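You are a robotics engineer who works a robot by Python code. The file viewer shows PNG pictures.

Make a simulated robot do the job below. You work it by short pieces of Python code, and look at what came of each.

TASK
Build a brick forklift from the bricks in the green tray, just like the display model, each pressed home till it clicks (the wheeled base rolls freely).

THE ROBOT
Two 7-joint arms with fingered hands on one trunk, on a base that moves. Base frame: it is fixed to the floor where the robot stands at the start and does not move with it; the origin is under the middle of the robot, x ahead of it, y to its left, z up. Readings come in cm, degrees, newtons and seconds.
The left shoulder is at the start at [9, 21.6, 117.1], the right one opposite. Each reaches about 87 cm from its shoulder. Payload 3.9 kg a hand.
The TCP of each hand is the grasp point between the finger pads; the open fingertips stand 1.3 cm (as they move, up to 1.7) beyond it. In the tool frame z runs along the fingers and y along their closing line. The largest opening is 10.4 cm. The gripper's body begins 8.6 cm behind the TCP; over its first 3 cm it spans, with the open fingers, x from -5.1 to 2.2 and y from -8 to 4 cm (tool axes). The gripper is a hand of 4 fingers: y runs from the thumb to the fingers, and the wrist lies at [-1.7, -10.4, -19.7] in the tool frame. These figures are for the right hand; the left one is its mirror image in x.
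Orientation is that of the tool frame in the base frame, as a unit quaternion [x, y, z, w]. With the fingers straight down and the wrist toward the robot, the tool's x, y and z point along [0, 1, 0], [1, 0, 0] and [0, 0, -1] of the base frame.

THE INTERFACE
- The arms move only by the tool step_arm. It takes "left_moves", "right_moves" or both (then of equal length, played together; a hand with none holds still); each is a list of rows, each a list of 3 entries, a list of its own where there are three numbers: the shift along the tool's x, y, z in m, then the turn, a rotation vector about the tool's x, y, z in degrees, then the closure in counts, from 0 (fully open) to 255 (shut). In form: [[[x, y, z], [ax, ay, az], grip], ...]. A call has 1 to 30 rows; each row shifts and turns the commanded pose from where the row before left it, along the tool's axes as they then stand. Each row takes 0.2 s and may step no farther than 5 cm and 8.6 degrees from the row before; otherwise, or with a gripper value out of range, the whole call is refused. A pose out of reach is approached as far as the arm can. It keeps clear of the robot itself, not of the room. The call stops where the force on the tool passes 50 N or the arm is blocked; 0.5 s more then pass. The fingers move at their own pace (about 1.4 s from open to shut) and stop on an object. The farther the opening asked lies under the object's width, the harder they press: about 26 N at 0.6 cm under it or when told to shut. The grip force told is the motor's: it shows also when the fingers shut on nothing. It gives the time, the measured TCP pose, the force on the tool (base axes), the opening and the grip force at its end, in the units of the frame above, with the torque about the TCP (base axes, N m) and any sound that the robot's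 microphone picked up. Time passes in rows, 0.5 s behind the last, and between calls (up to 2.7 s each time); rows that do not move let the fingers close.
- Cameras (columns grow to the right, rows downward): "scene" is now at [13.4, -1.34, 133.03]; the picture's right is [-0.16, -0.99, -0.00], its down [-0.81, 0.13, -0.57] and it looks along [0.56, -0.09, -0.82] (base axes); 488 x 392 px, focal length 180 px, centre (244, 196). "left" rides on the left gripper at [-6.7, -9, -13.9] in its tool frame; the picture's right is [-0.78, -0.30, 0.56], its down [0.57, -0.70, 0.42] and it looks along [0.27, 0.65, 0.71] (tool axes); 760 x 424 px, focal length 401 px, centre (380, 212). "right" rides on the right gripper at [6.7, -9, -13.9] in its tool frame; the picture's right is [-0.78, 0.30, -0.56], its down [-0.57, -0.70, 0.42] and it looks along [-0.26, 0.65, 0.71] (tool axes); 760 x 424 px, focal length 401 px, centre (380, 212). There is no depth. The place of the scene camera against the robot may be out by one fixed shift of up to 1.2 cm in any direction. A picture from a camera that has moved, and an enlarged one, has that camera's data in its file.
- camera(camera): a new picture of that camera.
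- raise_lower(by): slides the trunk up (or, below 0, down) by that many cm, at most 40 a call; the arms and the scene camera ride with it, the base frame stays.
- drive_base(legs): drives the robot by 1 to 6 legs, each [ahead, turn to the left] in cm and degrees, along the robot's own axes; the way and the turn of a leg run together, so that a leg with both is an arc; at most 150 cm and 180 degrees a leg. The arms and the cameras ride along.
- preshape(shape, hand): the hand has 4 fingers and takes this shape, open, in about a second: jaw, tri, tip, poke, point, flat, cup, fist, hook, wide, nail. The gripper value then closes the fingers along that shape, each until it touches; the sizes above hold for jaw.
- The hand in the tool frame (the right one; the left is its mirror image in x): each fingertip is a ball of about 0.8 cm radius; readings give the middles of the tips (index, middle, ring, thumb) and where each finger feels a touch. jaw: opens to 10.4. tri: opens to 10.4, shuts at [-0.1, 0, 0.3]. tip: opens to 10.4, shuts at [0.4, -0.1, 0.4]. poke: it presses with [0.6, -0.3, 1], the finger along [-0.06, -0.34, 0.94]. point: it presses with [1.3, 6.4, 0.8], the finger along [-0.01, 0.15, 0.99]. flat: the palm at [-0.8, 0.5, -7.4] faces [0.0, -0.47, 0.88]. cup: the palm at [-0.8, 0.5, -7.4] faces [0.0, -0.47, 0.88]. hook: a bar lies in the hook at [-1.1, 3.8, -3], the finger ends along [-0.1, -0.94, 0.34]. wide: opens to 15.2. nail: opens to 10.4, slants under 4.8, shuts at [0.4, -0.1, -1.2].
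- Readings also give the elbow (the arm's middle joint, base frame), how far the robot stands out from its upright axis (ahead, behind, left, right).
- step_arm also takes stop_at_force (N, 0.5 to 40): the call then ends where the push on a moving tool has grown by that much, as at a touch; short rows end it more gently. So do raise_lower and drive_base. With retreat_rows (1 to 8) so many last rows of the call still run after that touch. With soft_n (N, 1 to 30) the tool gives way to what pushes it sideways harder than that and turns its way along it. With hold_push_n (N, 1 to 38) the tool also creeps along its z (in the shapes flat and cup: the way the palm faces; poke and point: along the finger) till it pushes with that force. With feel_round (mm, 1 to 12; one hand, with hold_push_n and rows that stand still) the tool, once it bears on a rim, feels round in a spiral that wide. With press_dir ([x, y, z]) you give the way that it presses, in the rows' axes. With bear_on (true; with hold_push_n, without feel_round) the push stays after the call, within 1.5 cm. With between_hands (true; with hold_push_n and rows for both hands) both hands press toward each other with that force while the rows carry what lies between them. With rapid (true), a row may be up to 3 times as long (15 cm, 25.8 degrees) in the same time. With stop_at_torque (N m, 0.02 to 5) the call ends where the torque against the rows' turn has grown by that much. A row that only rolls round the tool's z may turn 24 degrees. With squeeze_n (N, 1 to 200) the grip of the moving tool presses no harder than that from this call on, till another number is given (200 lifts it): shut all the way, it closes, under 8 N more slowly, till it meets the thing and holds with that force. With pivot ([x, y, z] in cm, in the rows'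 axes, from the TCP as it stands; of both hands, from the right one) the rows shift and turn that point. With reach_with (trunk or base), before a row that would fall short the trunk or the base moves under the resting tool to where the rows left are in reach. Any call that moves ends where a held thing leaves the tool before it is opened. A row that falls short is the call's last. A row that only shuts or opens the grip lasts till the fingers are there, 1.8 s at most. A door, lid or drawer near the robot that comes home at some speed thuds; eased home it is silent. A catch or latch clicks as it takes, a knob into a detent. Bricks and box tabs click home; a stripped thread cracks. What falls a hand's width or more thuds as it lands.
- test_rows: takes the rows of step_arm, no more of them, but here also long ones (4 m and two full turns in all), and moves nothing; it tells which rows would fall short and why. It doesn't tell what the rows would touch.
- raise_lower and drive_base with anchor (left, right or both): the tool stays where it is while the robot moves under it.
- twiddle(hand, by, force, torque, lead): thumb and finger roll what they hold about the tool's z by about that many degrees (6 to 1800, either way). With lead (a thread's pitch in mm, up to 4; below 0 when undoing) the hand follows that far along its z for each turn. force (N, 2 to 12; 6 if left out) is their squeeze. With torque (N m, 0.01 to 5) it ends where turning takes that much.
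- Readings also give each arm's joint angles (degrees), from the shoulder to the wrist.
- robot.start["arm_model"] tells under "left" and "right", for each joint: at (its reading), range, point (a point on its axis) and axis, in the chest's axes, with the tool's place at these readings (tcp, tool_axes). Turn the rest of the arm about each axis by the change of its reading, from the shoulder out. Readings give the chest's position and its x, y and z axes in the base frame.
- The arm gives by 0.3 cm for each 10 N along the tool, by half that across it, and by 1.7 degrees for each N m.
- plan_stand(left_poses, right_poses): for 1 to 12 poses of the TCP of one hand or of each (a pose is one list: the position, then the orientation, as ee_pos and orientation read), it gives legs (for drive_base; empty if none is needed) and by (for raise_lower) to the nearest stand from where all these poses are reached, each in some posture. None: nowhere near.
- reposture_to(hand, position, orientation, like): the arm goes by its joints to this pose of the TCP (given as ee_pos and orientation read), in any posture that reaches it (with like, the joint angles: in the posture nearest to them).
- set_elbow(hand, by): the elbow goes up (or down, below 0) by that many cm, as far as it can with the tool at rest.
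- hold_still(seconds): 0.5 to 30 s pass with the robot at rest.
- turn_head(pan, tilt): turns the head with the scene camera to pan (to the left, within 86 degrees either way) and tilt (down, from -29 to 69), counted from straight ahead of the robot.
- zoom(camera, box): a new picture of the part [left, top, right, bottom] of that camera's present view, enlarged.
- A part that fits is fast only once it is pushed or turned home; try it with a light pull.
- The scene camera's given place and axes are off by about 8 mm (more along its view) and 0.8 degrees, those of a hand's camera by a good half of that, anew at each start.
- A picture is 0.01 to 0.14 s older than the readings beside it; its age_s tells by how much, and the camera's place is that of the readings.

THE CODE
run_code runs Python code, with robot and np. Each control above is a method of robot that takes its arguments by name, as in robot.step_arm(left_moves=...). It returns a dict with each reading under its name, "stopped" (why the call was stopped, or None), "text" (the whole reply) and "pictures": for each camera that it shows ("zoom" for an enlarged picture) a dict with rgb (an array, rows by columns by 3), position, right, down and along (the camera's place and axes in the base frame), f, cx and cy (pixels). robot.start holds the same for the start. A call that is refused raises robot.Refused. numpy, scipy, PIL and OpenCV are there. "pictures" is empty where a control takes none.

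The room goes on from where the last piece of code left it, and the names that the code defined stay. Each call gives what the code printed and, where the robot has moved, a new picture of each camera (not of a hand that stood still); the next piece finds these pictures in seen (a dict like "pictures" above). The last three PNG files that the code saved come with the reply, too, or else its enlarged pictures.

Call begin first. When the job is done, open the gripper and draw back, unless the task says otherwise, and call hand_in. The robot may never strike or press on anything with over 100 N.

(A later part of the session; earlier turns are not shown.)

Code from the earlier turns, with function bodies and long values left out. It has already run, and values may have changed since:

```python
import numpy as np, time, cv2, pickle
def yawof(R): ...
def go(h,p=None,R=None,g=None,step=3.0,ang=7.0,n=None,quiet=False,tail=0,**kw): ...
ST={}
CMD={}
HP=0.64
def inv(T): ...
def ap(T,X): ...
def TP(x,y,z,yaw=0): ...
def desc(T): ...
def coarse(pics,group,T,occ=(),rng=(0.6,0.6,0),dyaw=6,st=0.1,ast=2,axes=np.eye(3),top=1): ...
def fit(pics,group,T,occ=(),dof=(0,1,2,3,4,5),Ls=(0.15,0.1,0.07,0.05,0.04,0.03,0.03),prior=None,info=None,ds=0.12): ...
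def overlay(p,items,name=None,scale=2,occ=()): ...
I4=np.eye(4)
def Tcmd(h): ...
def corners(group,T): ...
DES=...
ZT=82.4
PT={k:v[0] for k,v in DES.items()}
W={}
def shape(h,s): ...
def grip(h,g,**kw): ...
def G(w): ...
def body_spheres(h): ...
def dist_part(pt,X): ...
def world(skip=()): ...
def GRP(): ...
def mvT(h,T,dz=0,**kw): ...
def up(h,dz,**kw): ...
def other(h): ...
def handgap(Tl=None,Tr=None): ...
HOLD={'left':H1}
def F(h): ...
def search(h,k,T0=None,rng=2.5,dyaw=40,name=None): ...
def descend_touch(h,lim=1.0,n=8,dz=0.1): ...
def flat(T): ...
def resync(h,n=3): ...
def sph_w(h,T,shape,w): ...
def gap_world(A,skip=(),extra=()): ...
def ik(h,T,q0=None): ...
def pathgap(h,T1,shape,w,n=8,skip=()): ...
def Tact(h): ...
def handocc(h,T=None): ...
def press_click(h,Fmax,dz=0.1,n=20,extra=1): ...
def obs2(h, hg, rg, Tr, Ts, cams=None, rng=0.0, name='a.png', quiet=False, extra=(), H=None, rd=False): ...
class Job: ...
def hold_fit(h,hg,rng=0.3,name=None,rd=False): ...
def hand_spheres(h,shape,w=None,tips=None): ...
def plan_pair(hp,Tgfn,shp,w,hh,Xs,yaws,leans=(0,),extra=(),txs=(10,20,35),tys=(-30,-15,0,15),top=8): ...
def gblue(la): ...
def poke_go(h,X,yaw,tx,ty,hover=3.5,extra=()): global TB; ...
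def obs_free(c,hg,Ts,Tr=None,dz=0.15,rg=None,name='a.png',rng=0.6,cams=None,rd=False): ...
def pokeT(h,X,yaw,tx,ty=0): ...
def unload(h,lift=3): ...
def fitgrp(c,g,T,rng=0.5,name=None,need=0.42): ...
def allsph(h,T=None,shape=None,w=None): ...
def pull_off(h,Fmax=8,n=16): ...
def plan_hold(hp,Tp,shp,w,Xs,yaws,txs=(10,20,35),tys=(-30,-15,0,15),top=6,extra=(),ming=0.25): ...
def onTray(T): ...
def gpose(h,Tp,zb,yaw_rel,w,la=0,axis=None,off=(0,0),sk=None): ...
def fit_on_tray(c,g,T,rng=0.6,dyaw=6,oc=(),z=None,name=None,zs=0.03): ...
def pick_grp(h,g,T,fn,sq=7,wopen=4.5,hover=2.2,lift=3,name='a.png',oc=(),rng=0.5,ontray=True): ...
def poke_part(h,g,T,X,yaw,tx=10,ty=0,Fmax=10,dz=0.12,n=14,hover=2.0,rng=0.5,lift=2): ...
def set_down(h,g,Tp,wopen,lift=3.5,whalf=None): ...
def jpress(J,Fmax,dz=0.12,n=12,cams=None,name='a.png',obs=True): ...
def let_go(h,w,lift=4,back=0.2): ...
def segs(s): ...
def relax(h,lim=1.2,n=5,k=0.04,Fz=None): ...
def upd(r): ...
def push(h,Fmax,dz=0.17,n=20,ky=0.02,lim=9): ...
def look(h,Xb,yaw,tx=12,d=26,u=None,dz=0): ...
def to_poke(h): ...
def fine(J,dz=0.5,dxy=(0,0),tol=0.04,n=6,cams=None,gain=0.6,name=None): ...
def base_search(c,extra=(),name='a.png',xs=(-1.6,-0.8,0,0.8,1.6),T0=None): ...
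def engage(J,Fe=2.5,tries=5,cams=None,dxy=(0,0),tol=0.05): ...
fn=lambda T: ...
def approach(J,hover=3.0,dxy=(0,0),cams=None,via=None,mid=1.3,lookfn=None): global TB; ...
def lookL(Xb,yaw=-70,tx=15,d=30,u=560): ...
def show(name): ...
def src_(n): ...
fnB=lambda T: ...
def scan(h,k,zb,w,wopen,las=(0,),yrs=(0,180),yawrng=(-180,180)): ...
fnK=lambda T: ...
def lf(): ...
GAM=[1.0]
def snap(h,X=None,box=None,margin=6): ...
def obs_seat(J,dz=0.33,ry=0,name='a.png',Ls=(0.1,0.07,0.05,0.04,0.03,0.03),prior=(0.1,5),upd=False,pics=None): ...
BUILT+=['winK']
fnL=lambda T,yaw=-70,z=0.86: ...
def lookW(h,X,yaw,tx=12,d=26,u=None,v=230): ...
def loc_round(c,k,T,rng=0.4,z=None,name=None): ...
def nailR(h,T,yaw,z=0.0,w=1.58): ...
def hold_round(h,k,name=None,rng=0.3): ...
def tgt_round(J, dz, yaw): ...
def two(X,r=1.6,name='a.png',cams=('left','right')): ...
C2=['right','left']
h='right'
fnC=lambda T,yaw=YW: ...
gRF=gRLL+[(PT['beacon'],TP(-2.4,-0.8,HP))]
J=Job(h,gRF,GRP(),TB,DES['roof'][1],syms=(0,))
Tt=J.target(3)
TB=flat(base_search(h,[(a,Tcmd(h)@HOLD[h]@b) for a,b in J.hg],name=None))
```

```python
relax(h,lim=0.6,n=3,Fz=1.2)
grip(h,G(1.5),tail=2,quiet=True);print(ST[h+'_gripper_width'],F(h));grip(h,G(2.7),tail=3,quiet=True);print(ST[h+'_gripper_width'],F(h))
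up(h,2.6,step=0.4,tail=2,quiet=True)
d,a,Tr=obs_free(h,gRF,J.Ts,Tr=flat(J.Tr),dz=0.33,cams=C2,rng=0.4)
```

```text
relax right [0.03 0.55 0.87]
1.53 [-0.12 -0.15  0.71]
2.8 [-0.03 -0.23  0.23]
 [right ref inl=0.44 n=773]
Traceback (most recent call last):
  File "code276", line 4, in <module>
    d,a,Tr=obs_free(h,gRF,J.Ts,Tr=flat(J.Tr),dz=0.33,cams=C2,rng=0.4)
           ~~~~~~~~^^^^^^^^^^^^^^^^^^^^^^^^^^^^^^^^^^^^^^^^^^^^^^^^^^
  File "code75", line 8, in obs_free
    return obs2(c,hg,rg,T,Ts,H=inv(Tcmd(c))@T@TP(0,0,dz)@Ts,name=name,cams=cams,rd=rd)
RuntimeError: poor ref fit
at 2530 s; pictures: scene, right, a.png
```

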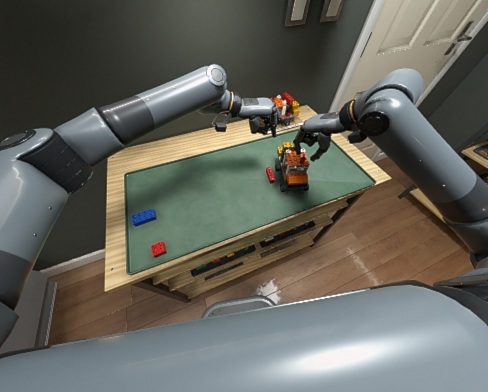

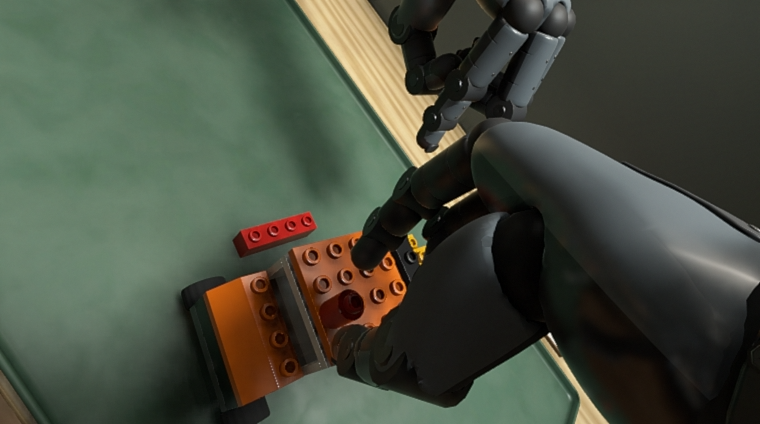

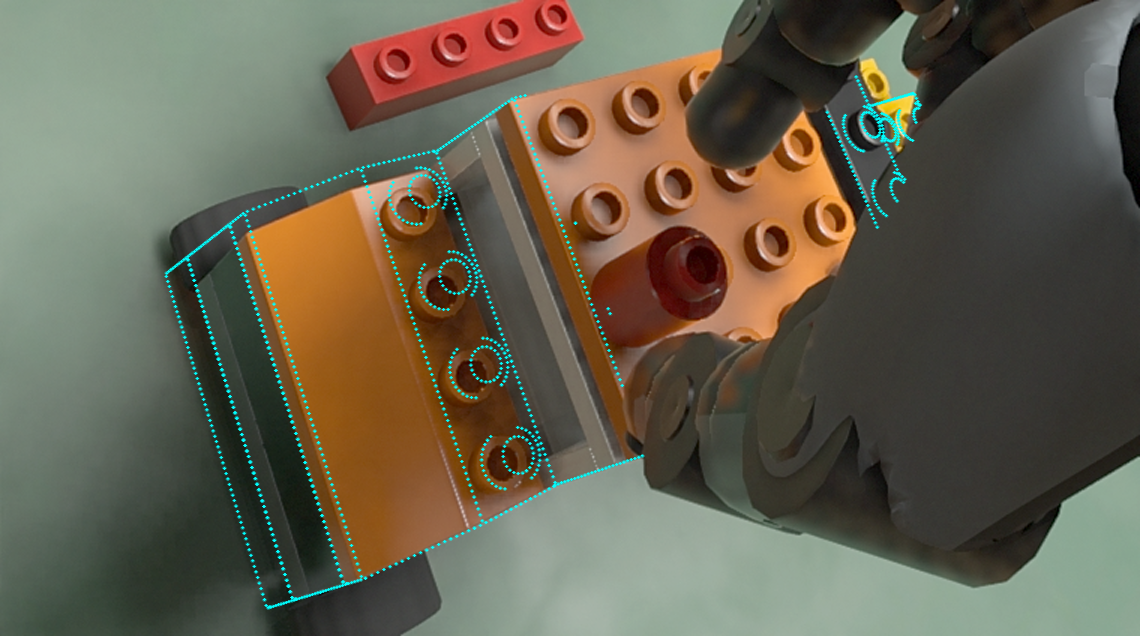

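```python
up(h,2,step=1,quiet=True)
TR=lookW('right',ap(TB,[0,0,5.5]),85,28,26);pg=pathgap('right',TR,'tip',2.7);print(np.round(TR[:3,3],1),pg,ik('right',TR)[1:]);assert pg[0]>2
T1=Tcmd(h).copy();T1[:3,3]=[52,-32,100];mvT(h,T1,quiet=True);mvT(h,TR,quiet=True,tail=2);resync(h)
def cart_search(c,g,T0,xs=(-2.4,-1.6,-0.8,0,0.8,1.6),name='a.png'):
    q=snap(c,np.concatenate([corners(g,T0@TP(x,0,0)) for x in(xs[0],xs[-1])]),margin=8);oc=[handocc(c,Tcmd(c)),handocc(other(c))];res=[]
    for x in xs:
        T=coarse([q],g,T0@TP(x,0,0),oc,rng=(0.4,0.6,0),dyaw=2,ast=1)
        inf={};T=fit([q],g,T,oc,Ls=(0.2,0.15,0.1,0.07,0.05,0.04,0.03),info=inf,ds=0.2,prior=(1,1,0.5,0.4,0.4,3));res.append((inf['inl'],T))
    res.sort(key=lambda r:-r[0]);print('cart',c,[r[0] for r in res],desc(res[0][1]))
    if name: overlay(q,[(g,res[0][1])],name,scale=1.5,occ=oc)
    return res[0][1]
gNow=lambda dz: GRP()+[(a,TP(0,0,dz)@DES['roof'][1]@b) for a,b in gRF]
TB=flat(cart_search('right',gNow(0.33),flat(J.Tr)))
```

```text
[ 58.7 -31.9  97.7] [6.4  5.01] (0.003379233969864522, 21.54586097086633)
resync right [ 0.02 -0.19  0.07] [0.08 0.   0.08]
cart right [0.44, 0.44, 0.22, 0.21, 0.2, 0.16] p=(52.27,-24.68,85.70) yaw=-3.20 zax=(0.05,-0.13)deg
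at 2536 s; pictures: scene, right, a.png
```

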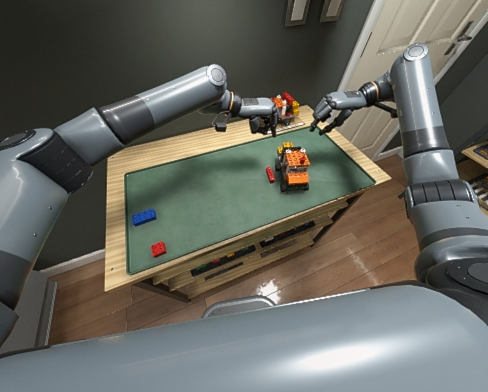

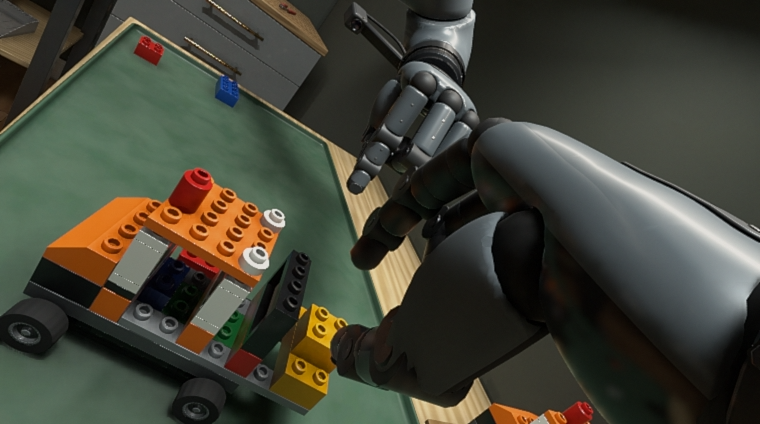

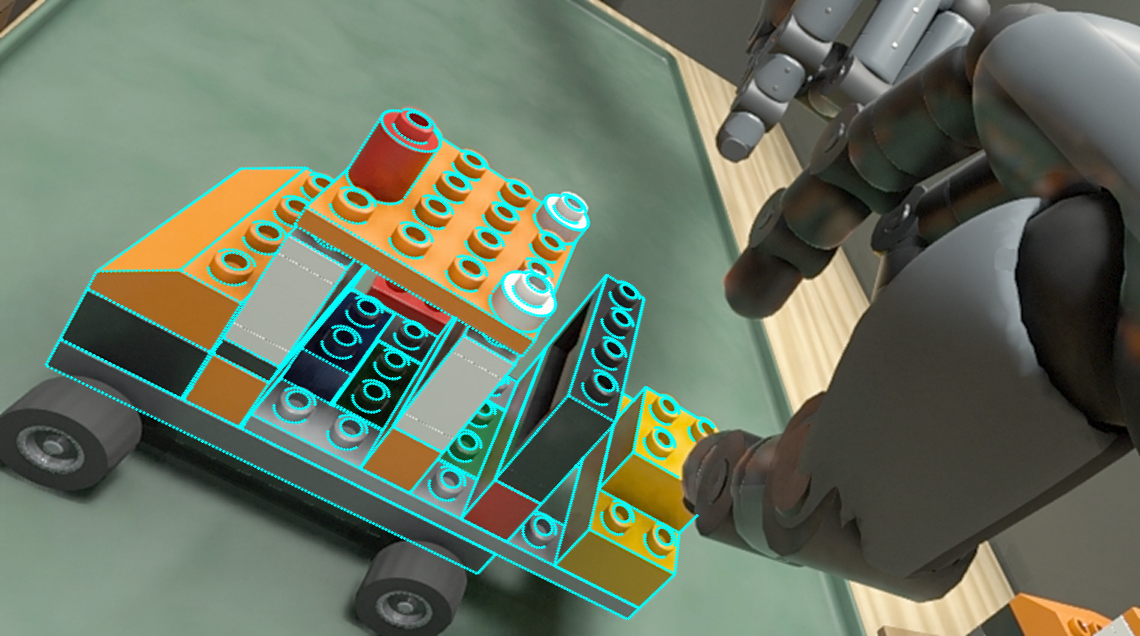

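```python
ex=[(a,TB@TP(0,0,0.33)@DES['roof'][1]@b) for a,b in gRF]
Xp=(0.0,0,6.4+0.33+HP+0.1)
for yaw in (-90,-60,-40,-20,0,20):
    for tx in (10,20):
        T=pokeT('left',ap(TB,Xp),yaw,tx,0);B=sph_w('left',T,'poke',0);B2=B[np.linalg.norm(B[:,:3]-ap(TB,Xp),axis=1)>2.2]
        print(yaw,tx,round(gap_world(B2,extra=ex),2),handgap(T,None),np.round(ik('left',T)[1:],1))
```

```text
-90 10 0.92 2.7 [ 0.  39.2]
-90 20 1.05 3.8 [ 0.  41.2]
-60 10 0.89 4.1 [ 0.  43.8]
-60 20 0.81 5.0 [ 0.  44.6]
-40 10 0.87 4.8 [ 0.  41.5]
-40 20 0.67 5.6 [4.2 0. ]
-20 10 0.47 4.8 [2.6 0. ]
-20 20 0.41 6.0 [12.8  0. ]
0 10 0.21 5.0 [ 0.  26.9]
0 20 -0.08 5.9 [ 0. 24.]
20 10 0.3 5.2 [ 0.  18.3]
20 20 0.07 5.8 [0. 0.]
at 2536 s; pictures: none, as the robot has not moved
```

```python
yw,tx=-52,15
T=pokeT('left',ap(TB,Xp),yw,tx,0);T1=TP(0,0,3.5)@T;pg=pathgap('left',T1,'poke',0);print(pg,ik('left',T)[1:]);assert pg.min()>2
mvT('left',T1,quiet=True,tail=2,step=1.5,ang=4);resync('left')
Tl=cart_search('left',gNow(0.33),TB,xs=(-0.4,0.4),name=None)
mvT('left',pokeT('left',ap(flat(Tl),Xp),yw,tx,0),1.2,quiet=True,tail=2,step=0.8)
Tl=cart_search('left',gNow(0.33),flat(Tl),xs=(0,),name='b.png')
mvT('left',pokeT('left',ap(flat(Tl),Xp),yw,tx,0),0.4,quiet=True,tail=2,step=0.4,stop_at_force=2)
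descend_touch('left',lim=1.5,n=10,dz=0.1);print(ST['left_touch'])
two(ap(TB,Xp),r=4)
```

```text
[4.7  4.27] (0.00554702843229263, 45.155488030161564)
resync left [-0.01 -0.08 -0.11] [ 0.11  0.2  -0.12]
cart left [0.74, 0.74] p=(52.37,-24.74,85.67) yaw=-3.52 zax=(-0.09,-0.14)deg
cart left [0.77] p=(52.39,-24.78,85.73) yaw=-3.36 zax=(0.12,-0.05)deg
touch after 5 F [-0.04 -0.02  2.2 ] M [-0.01, 0.06, 0.01] {}
[[-0.66, -0.52, 0.78], None, None, None]
at 2548 s; pictures: scene, left, b.png, a.png
```

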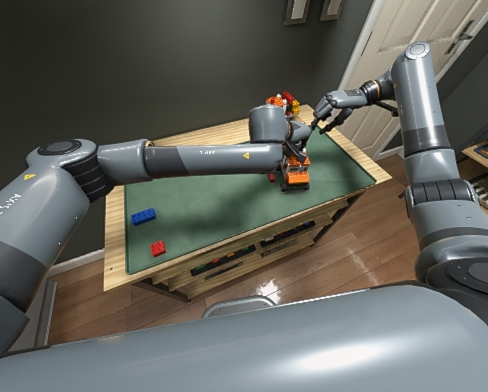

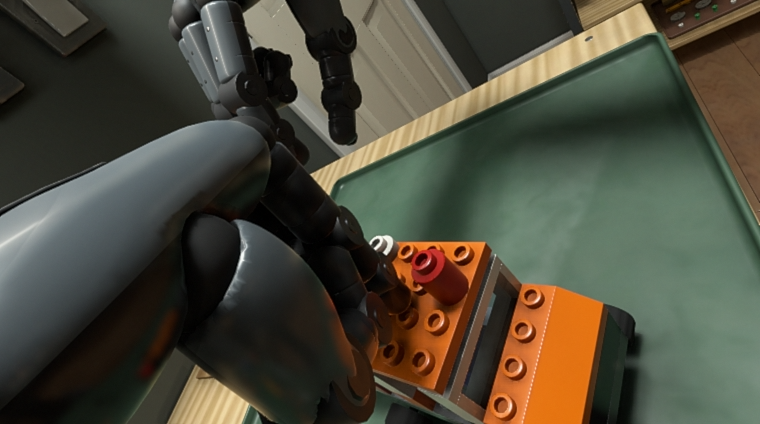

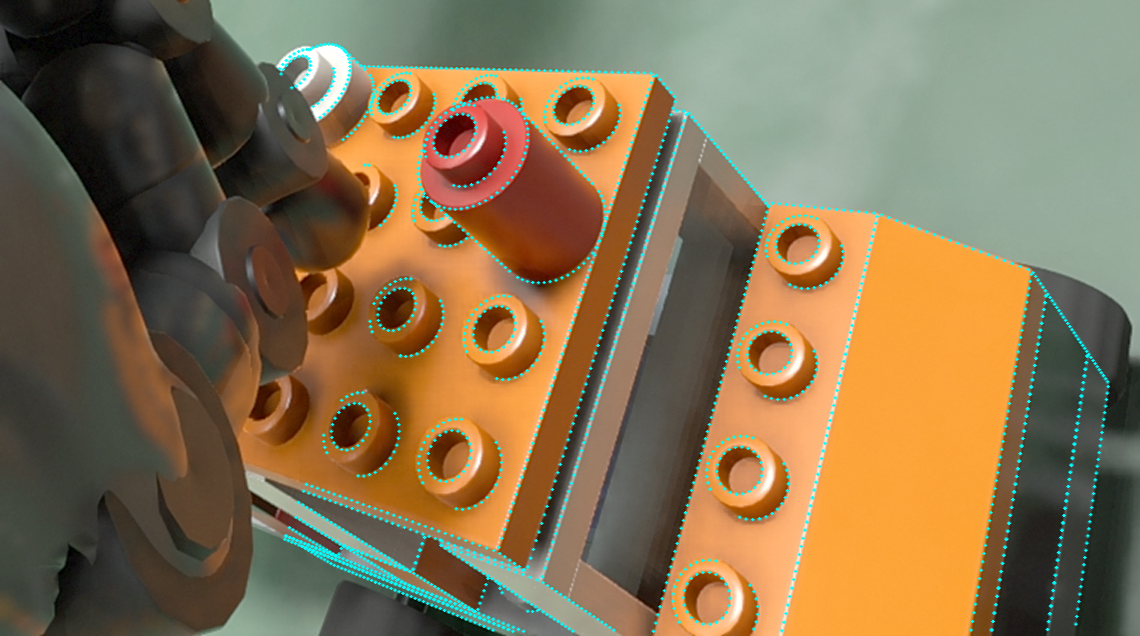

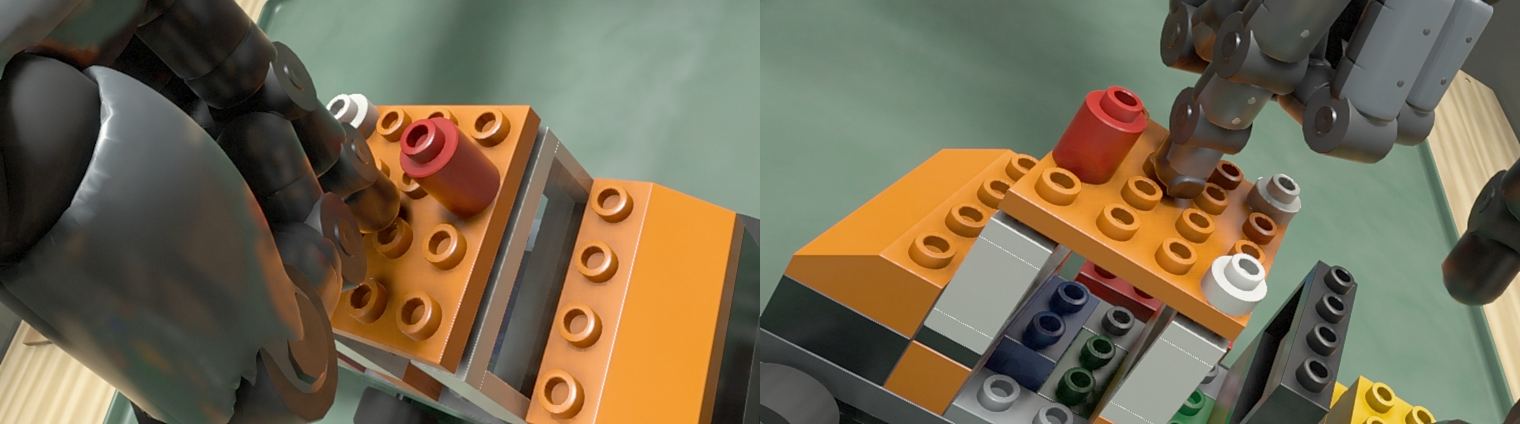

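```python
ty=CMD['left'][1][:,1].copy();ty[2]=0;ty/=np.linalg.norm(ty)
go('left',CMD['left'][0]+[0,0,0.15],tail=1,quiet=True);go('left',CMD['left'][0]+ty*0.28,tail=2,quiet=True)
descend_touch('left',lim=1.5,n=6,dz=0.1);print(ST['left_touch'])
r=push('left',24,dz=0.17,n=14,lim=5);print(ST['left_touch'])
two(ap(TB,Xp),r=4)
```

```text
touch after 4 F [-0.07  0.09  2.17] M [-0.04, 0.0, 0.01] {}
[[-0.98, 0.08, 0.97], None, None, None]
   >>> heard click at 2566.4
push [4.0, 6.8, 8.8, 10.0, 11.8, 14.0, 16.3, 16.0, 17.9, 22.2, 23.9, 23.7, 25.5] last [ 0.19  2.59 25.5 ] other [-0.27 -0.13  0.04] click
[[-1.11, 0.59, 1.09], None, None, None]
at 2566 s; pictures: scene, left, a.png
```

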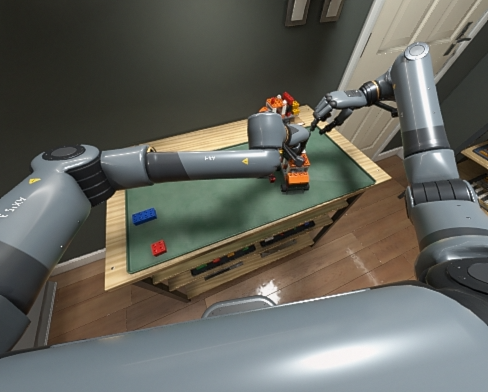

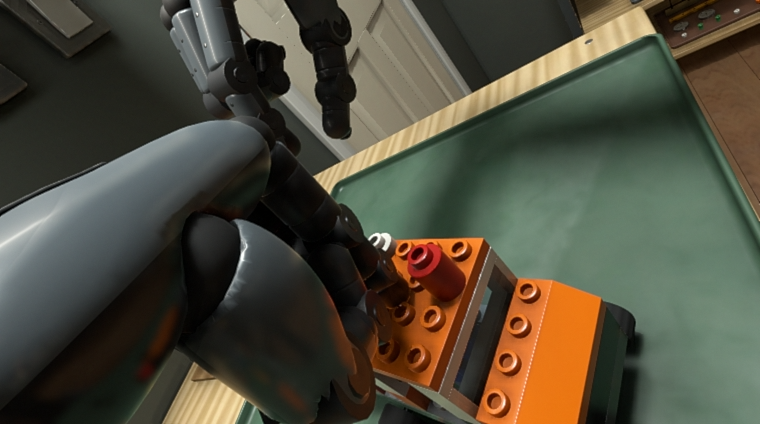

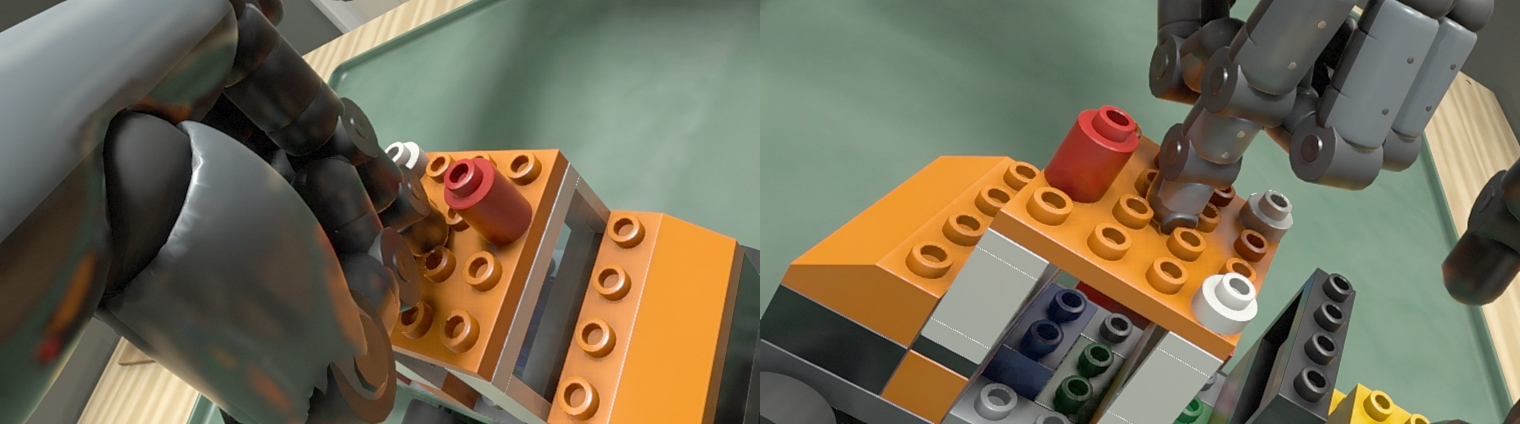

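```python
r=push('left',30,dz=0.15,n=3,lim=6)
def ease_off(h,dz=0.2,n=16,k=0.03):
    L=[]
    for i in range(n):
        f=F(h)
        if f[2]<0.8: break
        d=np.r_[np.clip(f[:2]*k,-0.1,0.1)*(np.hypot(*f[:2])>0.8),dz]
        go(h,CMD[h][0]+d,tail=2,quiet=True);L.append(np.round(F(h),1).tolist())
    print(L)
ease_off('left')
up('left',3,step=0.6,quiet=True,tail=2)
T=flat(cart_search('right',gNow(0),TB,xs=(-0.8,0,0.8),name=None))
d,a,Tr=obs_free('left',gRF,DES['roof'][1],Tr=T,dz=0.0,cams=['left','right'],rng=0.4)
```

```text
push [28.5, 30.2] last [ 0.23  1.39 30.24] other [ 0.04 -0.27  0.  ] None
[[0.2, 1.5, 27.7], [-0.1, 0.4, 24.4], [0.1, 0.9, 22.2], [0.4, -0.2, 19.3], [-0.0, -0.2, 15.9], [-0.1, -0.6, 14.8], [0.1, -1.1, 11.6], [-0.1, -0.8, 8.8], [-0.2, -1.6, 6.2], [-0.0, -1.1, 3.2], [0.1, 0.2, 0.1]]
cart right [0.48, 0.48, 0.22] p=(52.09,-24.69,85.71) yaw=-3.15 zax=(0.02,-0.07)deg
obs d=[0.017, -0.001, 0.02] rot=[-0.03, 0.16, -0.16] inl=0.75 sd=[0.003, 0.003, 0.003, 0.078, 0.08, 0.058] [left ref inl=0.83 n=738] [right ref inl=0.51 n=2756] p=(52.05,-24.83,85.58) yaw=-3.21 zax=(0.16,0.03)deg
at 2581 s; pictures: scene, left, a.png
```

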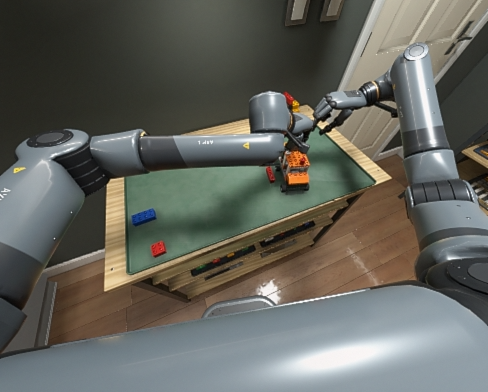

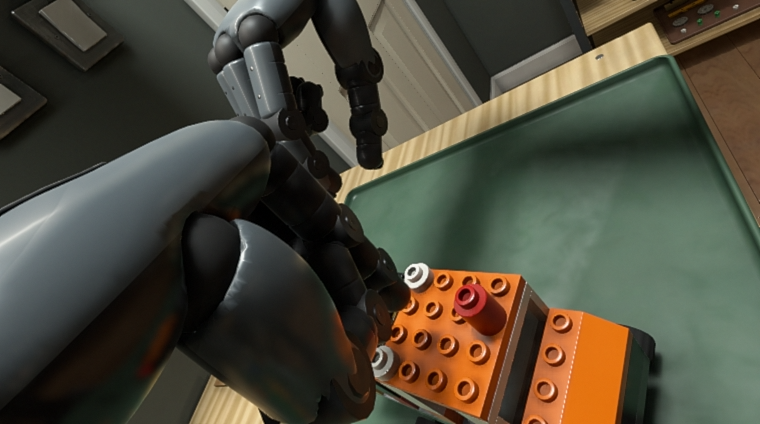

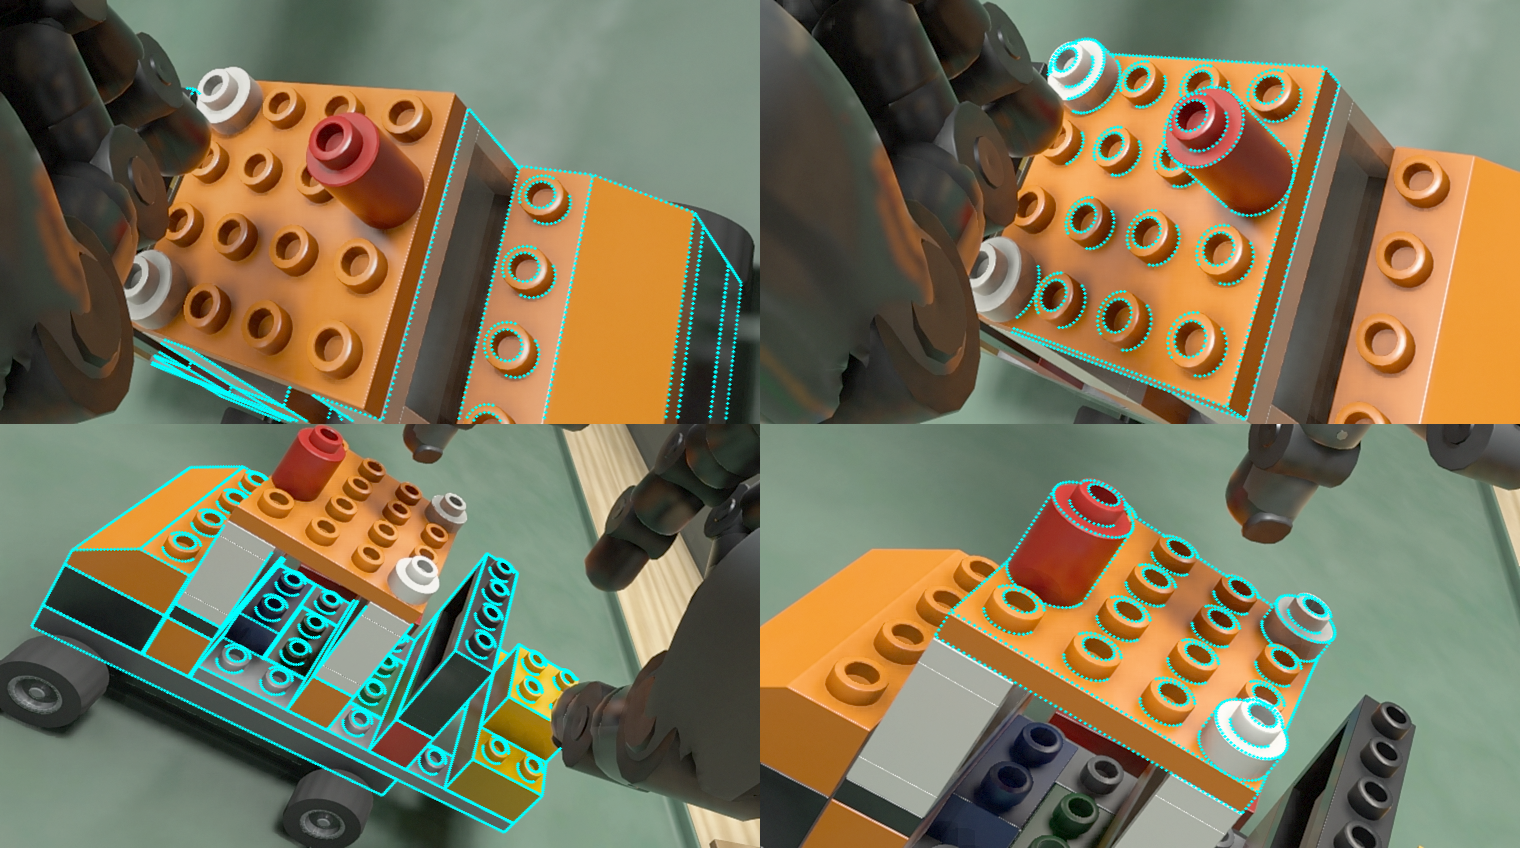

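```python
BUILT+=['roof','beacon','lampA','lampB'];TB=flat(Tr)
print(body_spheres('left'))
for h_ in ('left','right'): scan(h_,'redB',1.4,6.34,7.5,las=(-20,-12,-6,0))
```

```text
[[  1.4    1.5   -9.5    3.4 ]
 [  1.45   0.12 -10.62   3.45]
 [  1.5   -1.25 -11.75   3.5 ]
 [  1.55  -2.62 -12.88   3.55]
 [  1.6   -4.   -14.     3.6 ]
 [  1.63  -5.6  -15.43   3.95]
 [  1.65  -7.2  -16.85   4.3 ]
 [  1.67  -8.8  -18.27   4.65]
 [  1.7  -10.4  -19.7    5.  ]
 [  1.6   -5.   -15.     1.5 ]
 [ -0.47  -6.   -14.88   1.82]
 [ -2.55  -7.   -14.75   2.15]
 [ -4.62  -8.   -14.62   2.47]
 [ -6.7   -9.   -14.5    2.8 ]]
left yr 0 la -20 yaw 9 m 39 {'tray': 0.62} 0.62
left yr 0 la -12 yaw 9 m 36 {'tray': 0.63} 0.63
left yr 0 la -6 yaw 9 m 35 {'tray': 0.64} 0.64
     seat 180 yaw -85 m 20 {'winK': 1.15, 'tray': 10.14}
left yr 0 la 0 yaw 9 m 34 {'roof': 1.88, 'tray': 0.64} 0.64
     seat 180 yaw -85 m 27 {'winK': 1.15, 'roof': 2.0, 'tray': 10.15}
right yr 0 la -20 yaw -6 m 22 {'orangeB': 1.92, 'redA': 1.87, 'winB': 1.59, 'winK': 1.54, 'tray': 0.67} 0.67
     seat 0 yaw 79 m 31 {'winK': 1.13, 'roof': 1.98, 'tray': 10.17}
right yr 0 la -12 yaw -6 m 23 {'orangeB': 1.11, 'redA': 1.05, 'winB': 0.84, 'winK': 0.79, 'roof': 1.63, 'tray': 0.66} 0.66
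     seat 0 yaw 79 m 38 {'winK': 1.14, 'roof': 1.99, 'tray': 10.16}
right yr 0 la -6 yaw -6 m 22 {'forkB': 1.73, 'orangeB': 0.5, 'redA': 0.44, 'winB': 0.31, 'winK': 0.23, 'roof': 1.16, 'lampB': 1.52, 'tray': 0.65} 0.11
     seat 0 yaw 79 m 39 {'winK': 1.14, 'roof': 1.99, 'tray': 10.15}
right yr 0 la 0 yaw -6 m 20 {'base': 1.75, 'forkB': 1.17, 'orangeB': -0.11, 'redA': -0.15, 'winB': -0.19, 'winK': -0.62, 'roof': 0.95, 'lampB': 1.21, 'tray': 0.64} -0.85
     seat 0 yaw 79 m 37 {'winK': 1.15, 'roof': 2.0, 'tray': 10.15}
right yr 180 la -20 yaw 174 m 12 {'tray': 0.62} 0.62
     seat 180 yaw 79 m 25 {'winK': 1.16, 'tray': 10.13}
right yr 180 la -12 yaw 174 m 14 {'tray': 0.63} 0.63
     seat 180 yaw 79 m 28 {'winK': 1.16, 'tray': 10.13}
right yr 180 la -6 yaw 174 m 15 {'tray': 0.64} 0.64
     seat 180 yaw 79 m 35 {'winK': 1.15, 'tray': 10.14}
right yr 180 la 0 yaw 174 m 15 {'tray': 0.64} 0.64
     seat 180 yaw 79 m 36 {'winK': 1.15, 'roof': 2.0, 'tray': 10.15}
at 2581 s; pictures: none, as the robot has not moved
```

```python
h='left';k='redB';gB2=[(PT[k],I4)];GAM[0]=1.0
fnR=lambda T: gpose('left',T,1.35,0,6.34,la=-3)
Tg=fnR(W[k])
T1=Tcmd(h).copy();T1[:3,3]=[54,-12,101];print(pathgap(h,T1,'poke',0));mvT(h,T1,quiet=True)
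T2=TP(0,3,13)@Tg;pg=pathgap(h,T2,'poke',0);print(pg);assert pg.min()>2;mvT(h,T2,quiet=True)
shape(h,'tip');grip(h,G(7.5),tail=3,quiet=True);print(ST['left_fingertips'])
for dz in (10,7,5,3,1.5,0): print(dz,round(gap_world(sph_w(h,TP(0,0,dz)@Tg,'tip',7.5),skip=(k,)),2),handgap(TP(0,0,dz)@Tg,None))
mvT(h,Tg,7,quiet=True,tail=2,step=1.5);resync(h)
W[k]=search(h,k,rng=1.0,dyaw=12,name='a.png')
```

```text
[5.64 2.99]
[13.05  7.23]
[[-1.05, 4.39, 0.42], [1.14, -0.37, -4.63], [3.02, -0.68, -5.41], [-0.05, -4.6, 0.3]]
10 3.19 10.2
7 2.88 9.4
5 2.75 9.0
3 2.62 8.9
1.5 2.09 8.8
0 0.59 8.9
resync left [0.02 0.13 0.08] [-0.22 -0.05  0.04]
locate redB p=(54.60,-17.51,82.43) yaw=1.15 zax=(0.00,0.00)deg {'n': 404, 'inl': 0.92, 'rms': 0.0072, 'sd': [0.01, 0.01, 0.033, 0.091]}
at 2591 s; pictures: scene, left, a.png
```

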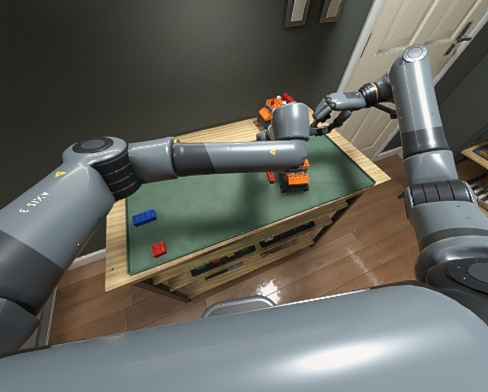

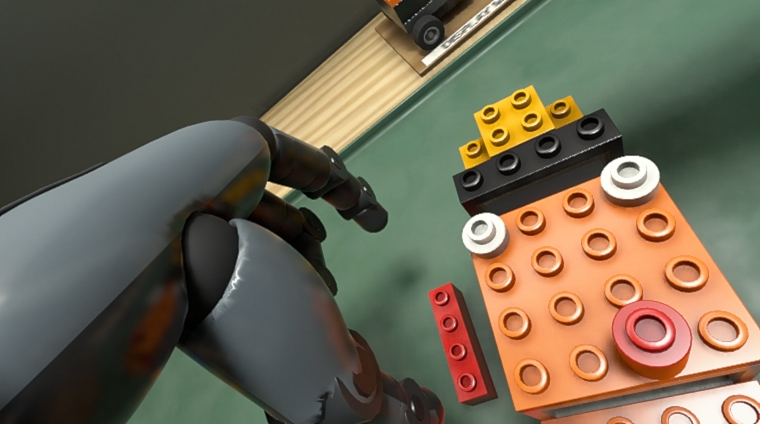

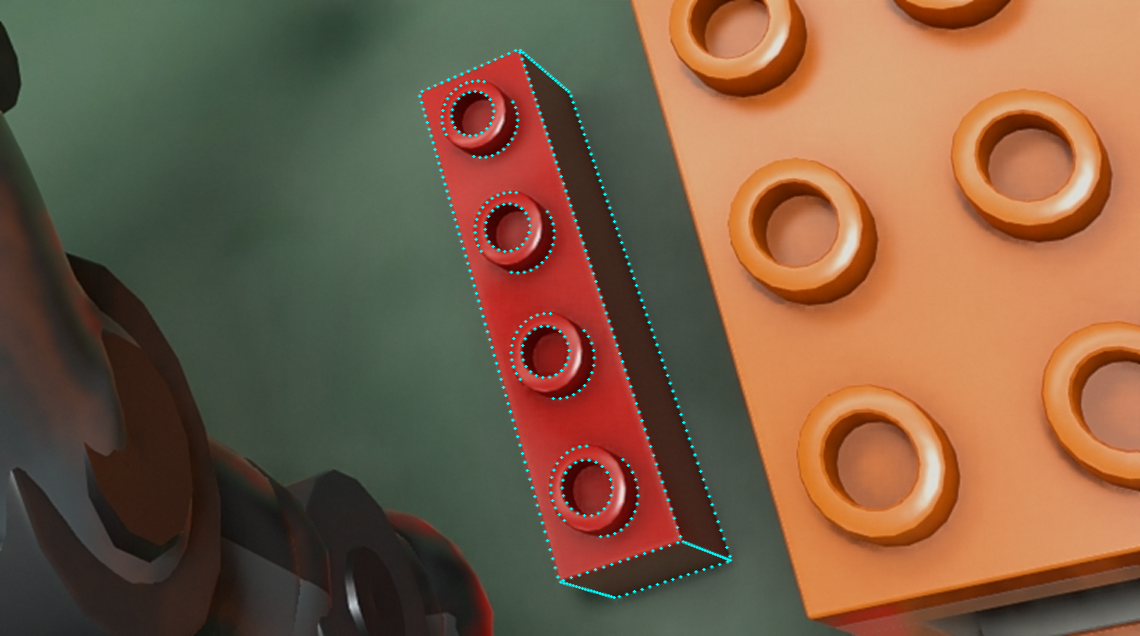

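```python
mvT(h,fnR(W[k]),5,quiet=True,tail=2,step=1)
oc=[(a,TB@b) for a,b in GRP()]
T,q=fit_on_tray(h,gB2,W[k],rng=0.3,dyaw=1.5,oc=oc,zs=0.3,z=W[k][2,3]);W[k]=T;Tg=fnR(T)
A=sph_w(h,Tg,'tip',7.5);g_={kk:round(float((dist_part(pt,ap(inv(Tp),A[:,:3]))-A[:,3]).min()),2) for kk,(pt,Tp) in world((k,)).items()};print({a:b for a,b in g_.items() if b<3})
assert min(g_.values())>1.0
r=mvT(h,Tg,0.3,step=0.6,tail=2,stop_at_force=2,quiet=True);assert not r['stopped']
r=mvT(h,Tg,0,step=0.3,tail=2,stop_at_force=2,quiet=True);print(F(h),ST['left_touch'],r['stopped'])
```

```text
tray fit p=(54.64,-17.59,82.66) yaw=0.82 zax=(0.00,-0.01)deg 0.93 401
{'base': 2.87, 'orangeA': 2.77, 'black24': 2.8, 'slope': 2.72, 'plate14': 2.74, 'winA': 2.44, 'winB': 2.93, 'roof': 2.32, 'beacon': 2.27}
[0.43 0.43 0.24] [[-0.97, 0.37, 1.03], None, None, None] None
at 2596 s; pictures: scene, left, 3932_zoom.png
```

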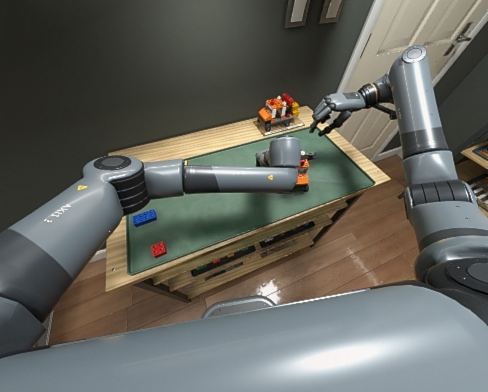

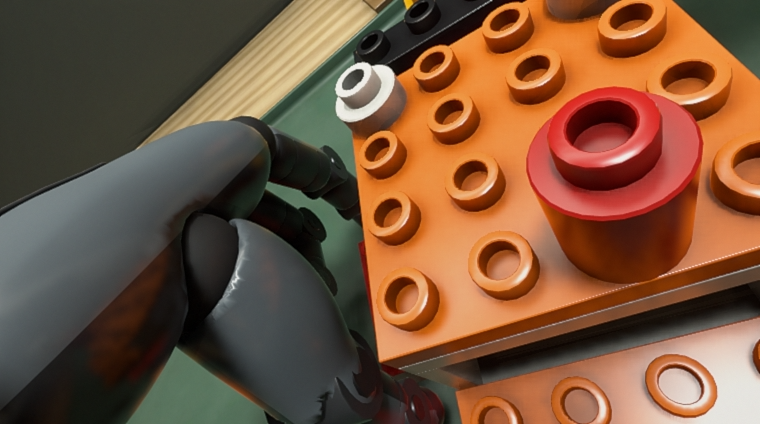

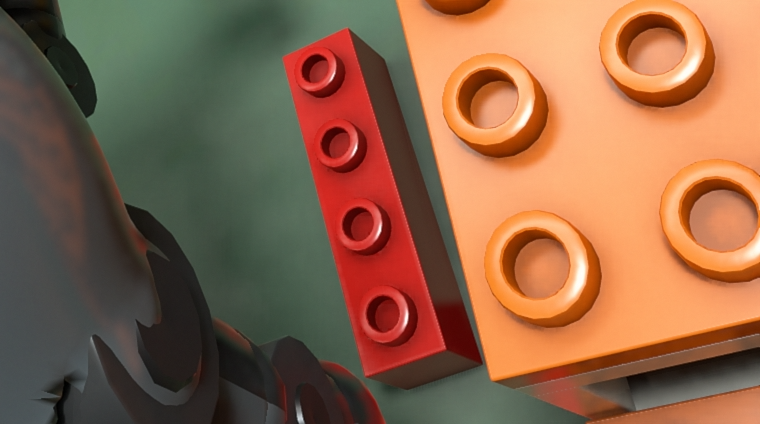

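```python
descend_touch(h,lim=0.9,n=2,dz=0.1)
T=W[k].copy();T[2,3]=ZT+0.05;HOLD[h]=inv(Tcmd(h))@T
r=grip(h,255,squeeze_n=8,tail=4,quiet=True);print('w',ST[h+'_gripper_width'],F(h),r.get('left_touch'))
up(h,1.5,step=0.4,quiet=True)
go(h,CMD[h][0]+[0,3,4],step=0.8,tail=2,quiet=True)
hold_fit(h,gB2,rng=0.4,name='a.png');W.pop(k)
```

```text
touch after 2 F [-0.1 -0.1 -0.3] M [0.01, -0.02, 0.0] {}
w 6.04 [ 0.02 -0.03 -0.07] [[-0.89, 2.99, 0.43], None, None, [0.05, -3.31, 0.33]]
hold p=(54.54,-14.56,88.03) yaw=1.07 zax=(0.40,0.03)deg tool [-0.41 -0.13  1.63] 0.91 w 5.85
at 2603 s; pictures: scene, left, a.png
```

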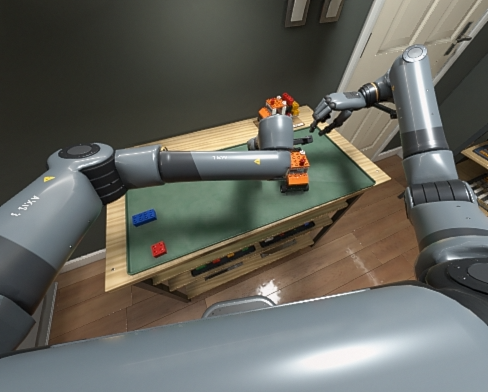

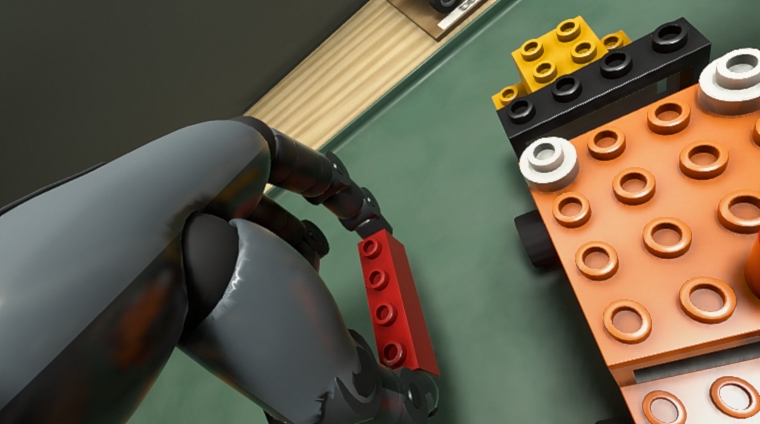

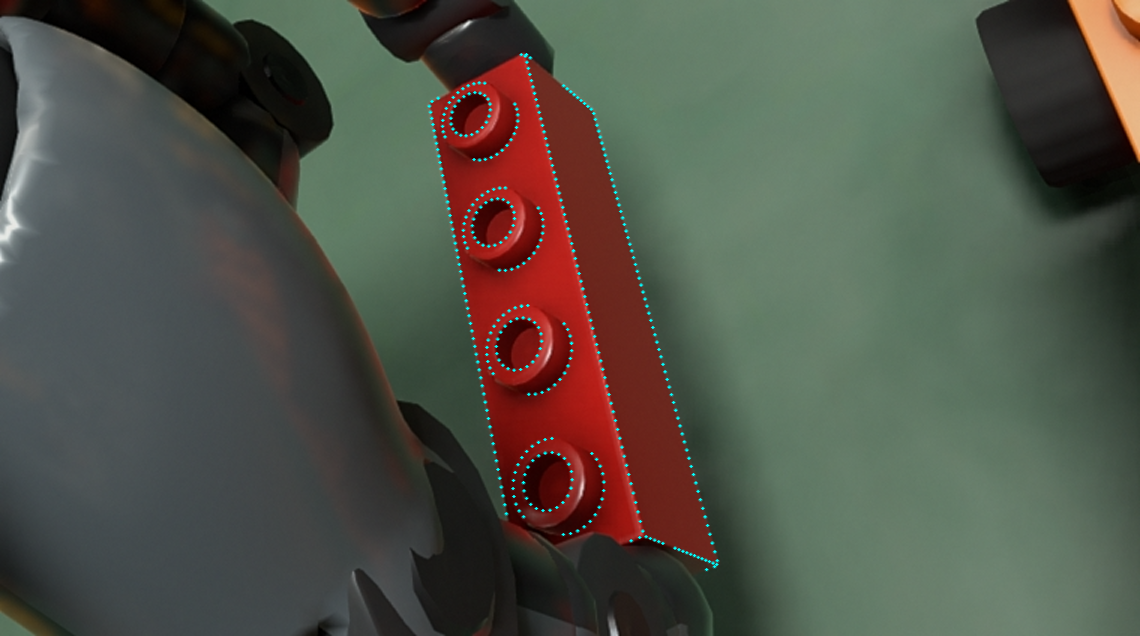

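```python
go('right',CMD['right'][0]+[0,-9,3],quiet=True)
grip('right',0,squeeze_n=15,tail=2,quiet=True);to_poke('right');print(ST['right_fingertips'])
J=Job('left',gB2,GRP(),TB,DES['redB'][1]);J.Ts=DES['redB'][1]@TP(0,0,0,180)
Tt=J.target(0);print(desc(Tt),yawof(Tt[:3,:3]),ik('left',Tt)[1:],ik('left',J.target(3))[1:])
plan_hold('left',Tt,'tip',6.3,[(-1.6,1.6,7.1),(0,0,7.1),(0,-1.6,7.1),(-2.4,-0.8,9.3),(-4.2,0,4.83),(-1.6,0.8,7.2)],[10,30,50,70,90,110,130],top=16)
```

```text
right poke tips [0.61, -1.28, -0.32] [1.66, -0.12, -3.52]
right poke tips [0.62, -0.79, -0.05] [1.74, -0.04, -3.43]
right poke tips [0.66, -0.94, -0.15] [1.77, -0.18, -3.48]
Traceback (most recent call last):
  File "code286", line 2, in <module>
    grip('right',0,squeeze_n=15,tail=2,quiet=True);to_poke('right');print(ST['right_fingertips'])
                                                   ~~~~~~~^^^^^^^^^
  File "code166", line 6, in to_poke
    raise RuntimeError('poke jammed')
RuntimeError: poke jammed
at 2618 s; pictures: scene, right
```

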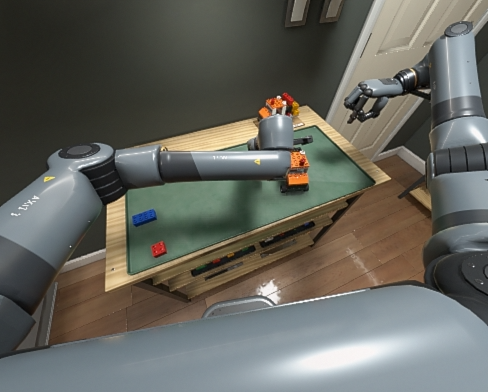

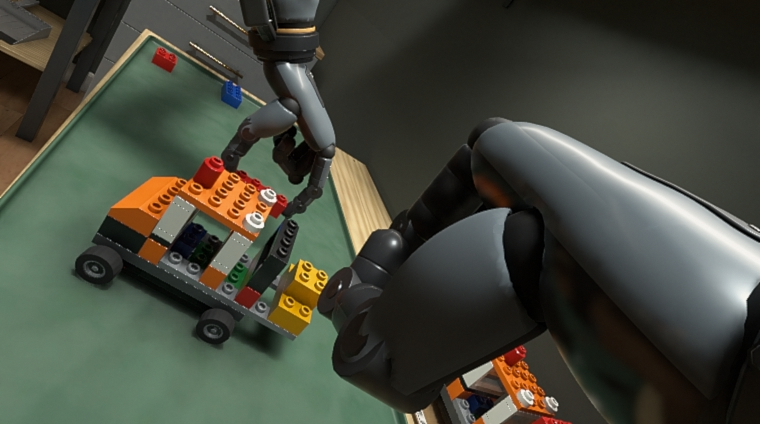

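```python
for via in ('tip','jaw','nail'):
    shape('right',via);grip('right',0,tail=3,quiet=True)
    shape('right','point');go('right',tail=3,quiet=True);shape('right','poke');go('right',tail=2,quiet=True);t=ST['right_fingertips'];print(via,t)
    if t[0][1]>-0.35: break
J=Job('left',gB2,GRP(),TB,DES['redB'][1]);J.Ts=DES['redB'][1]@TP(0,0,0,180)
Tt=J.target(0);print(desc(Tt),yawof(Tt[:3,:3]),ik('left',Tt)[1:],ik('left',J.target(3))[1:])
plan_hold('left',Tt,'tip',6.3,[(-1.6,1.6,7.1),(0,0,7.1),(0,-1.6,7.1),(-2.4,-0.8,9.3),(-4.2,0,4.83),(-1.6,0.8,7.2)],[10,30,50,70,90,110,130],top=16)
```

```text
tip [[0.55, -0.89, -0.06], [-1.09, -0.37, -4.63], [-3.03, -0.73, -5.38], [1.73, 0.02, -3.43]]
jaw [[0.71, -0.03, 0.22], [-1.16, -0.47, -4.47], [-2.96, -0.67, -5.37], [0.78, -0.37, -3.99]]
p=(58.14,-25.24,93.58) yaw=4.35 zax=(-2.99,-0.22)deg -85.6535507399218 (0.00412534936479719, 23.914240348344475) (0.0037181846968626316, 25.11030944114835)
(2.53, 1.36, (-2.4, -0.8, 9.3), 50, 10, 0) 16
(2.12, 1.36, (-2.4, -0.8, 9.3), 70, 10, 0) 27
(3.74, 0.66, (-1.6, 1.6, 7.1), 30, 20, 0) 15
(2.66, 0.43, (-1.6, 1.6, 7.1), 50, 20, 0) 15
(3.08, 0.29, (0, -1.6, 7.1), 10, 20, 0) 9
(3.43, 1.32, (-2.4, -0.8, 9.3), 50, 20, 0) 15
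(2.75, 1.32, (-2.4, -0.8, 9.3), 70, 20, 0) 29
(2.16, 1.32, (-2.4, -0.8, 9.3), 90, 20, 0) 30
(2.28, 0.41, (-1.6, 1.6, 7.1), 70, 10, -15) 15
(2.42, 1.31, (-2.4, -0.8, 9.3), 30, 10, 15) 16
(3.67, 1.28, (-2.4, -0.8, 9.3), 70, 10, -15) 15
(3.82, 1.28, (-2.4, -0.8, 9.3), 90, 10, -15) 26
(4.0, 1.28, (-2.4, -0.8, 9.3), 110, 10, -15) 31
(3.6, 1.28, (-2.4, -0.8, 9.3), 130, 10, -15) 21
(2.14, 0.31, (0, -1.6, 7.1), 70, 10, -15) 20
(6.15, 0.63, (-1.6, 1.6, 7.1), 10, 35, 0) 8
at 2633 s; pictures: scene
```

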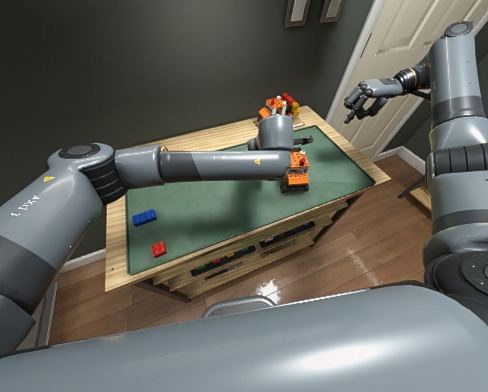

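```python
plan_hold('left',Tt,'tip',6.3,[(-1.6,1.6,7.1),(0,0,7.1),(-0.8,0.8,7.4),(-0.4,0,7.2)],[30,45,60,75,90,110],txs=(10,20,28,35),tys=(-25,-15,-8,0),top=14,ming=0.4)
TR=lookW('right',ap(TB,[4.8,0,6.5]),75,22,28);print(np.round(TR[:3,3],1),handgap(J.target(0),TR),handgap(J.target(4),TR),ik('right',TR)[1:])
```

```text
(2.26, 1.05, (-1.6, 1.6, 7.1), 45, 10, -8) 9
(3.74, 0.66, (-1.6, 1.6, 7.1), 30, 20, 0) 15
(2.89, 0.58, (-1.6, 1.6, 7.1), 45, 20, 0) 12
(2.96, 0.4, (-0.8, 0.8, 7.4), 30, 20, 0) 16
(4.64, 0.45, (-1.6, 1.6, 7.1), 30, 28, 0) 19
(3.79, 0.89, (-1.6, 1.6, 7.1), 30, 20, -8) 9
(3.63, 0.49, (-0.8, 0.8, 7.4), 30, 20, -8) 10
(2.15, 0.77, (-1.6, 1.6, 7.1), 60, 10, -15) 10
(4.68, 0.5, (-1.6, 1.6, 7.1), 45, 28, -8) 9
(3.64, 0.57, (-1.6, 1.6, 7.1), 60, 20, -15) 10
(3.65, 0.42, (-0.8, 0.8, 7.4), 45, 20, -15) 9
(2.71, 0.49, (-1.6, 1.6, 7.1), 75, 10, -25) 10
(5.75, 0.57, (-1.6, 1.6, 7.1), 30, 35, -8) 14
(4.43, 0.88, (-1.6, 1.6, 7.1), 30, 28, -15) 9
[ 62.7 -34.4 100.5] 3.3 3.3 (0.0026764892171100394, 26.26101352578418)
at 2633 s; pictures: none, as the robot has not moved
```

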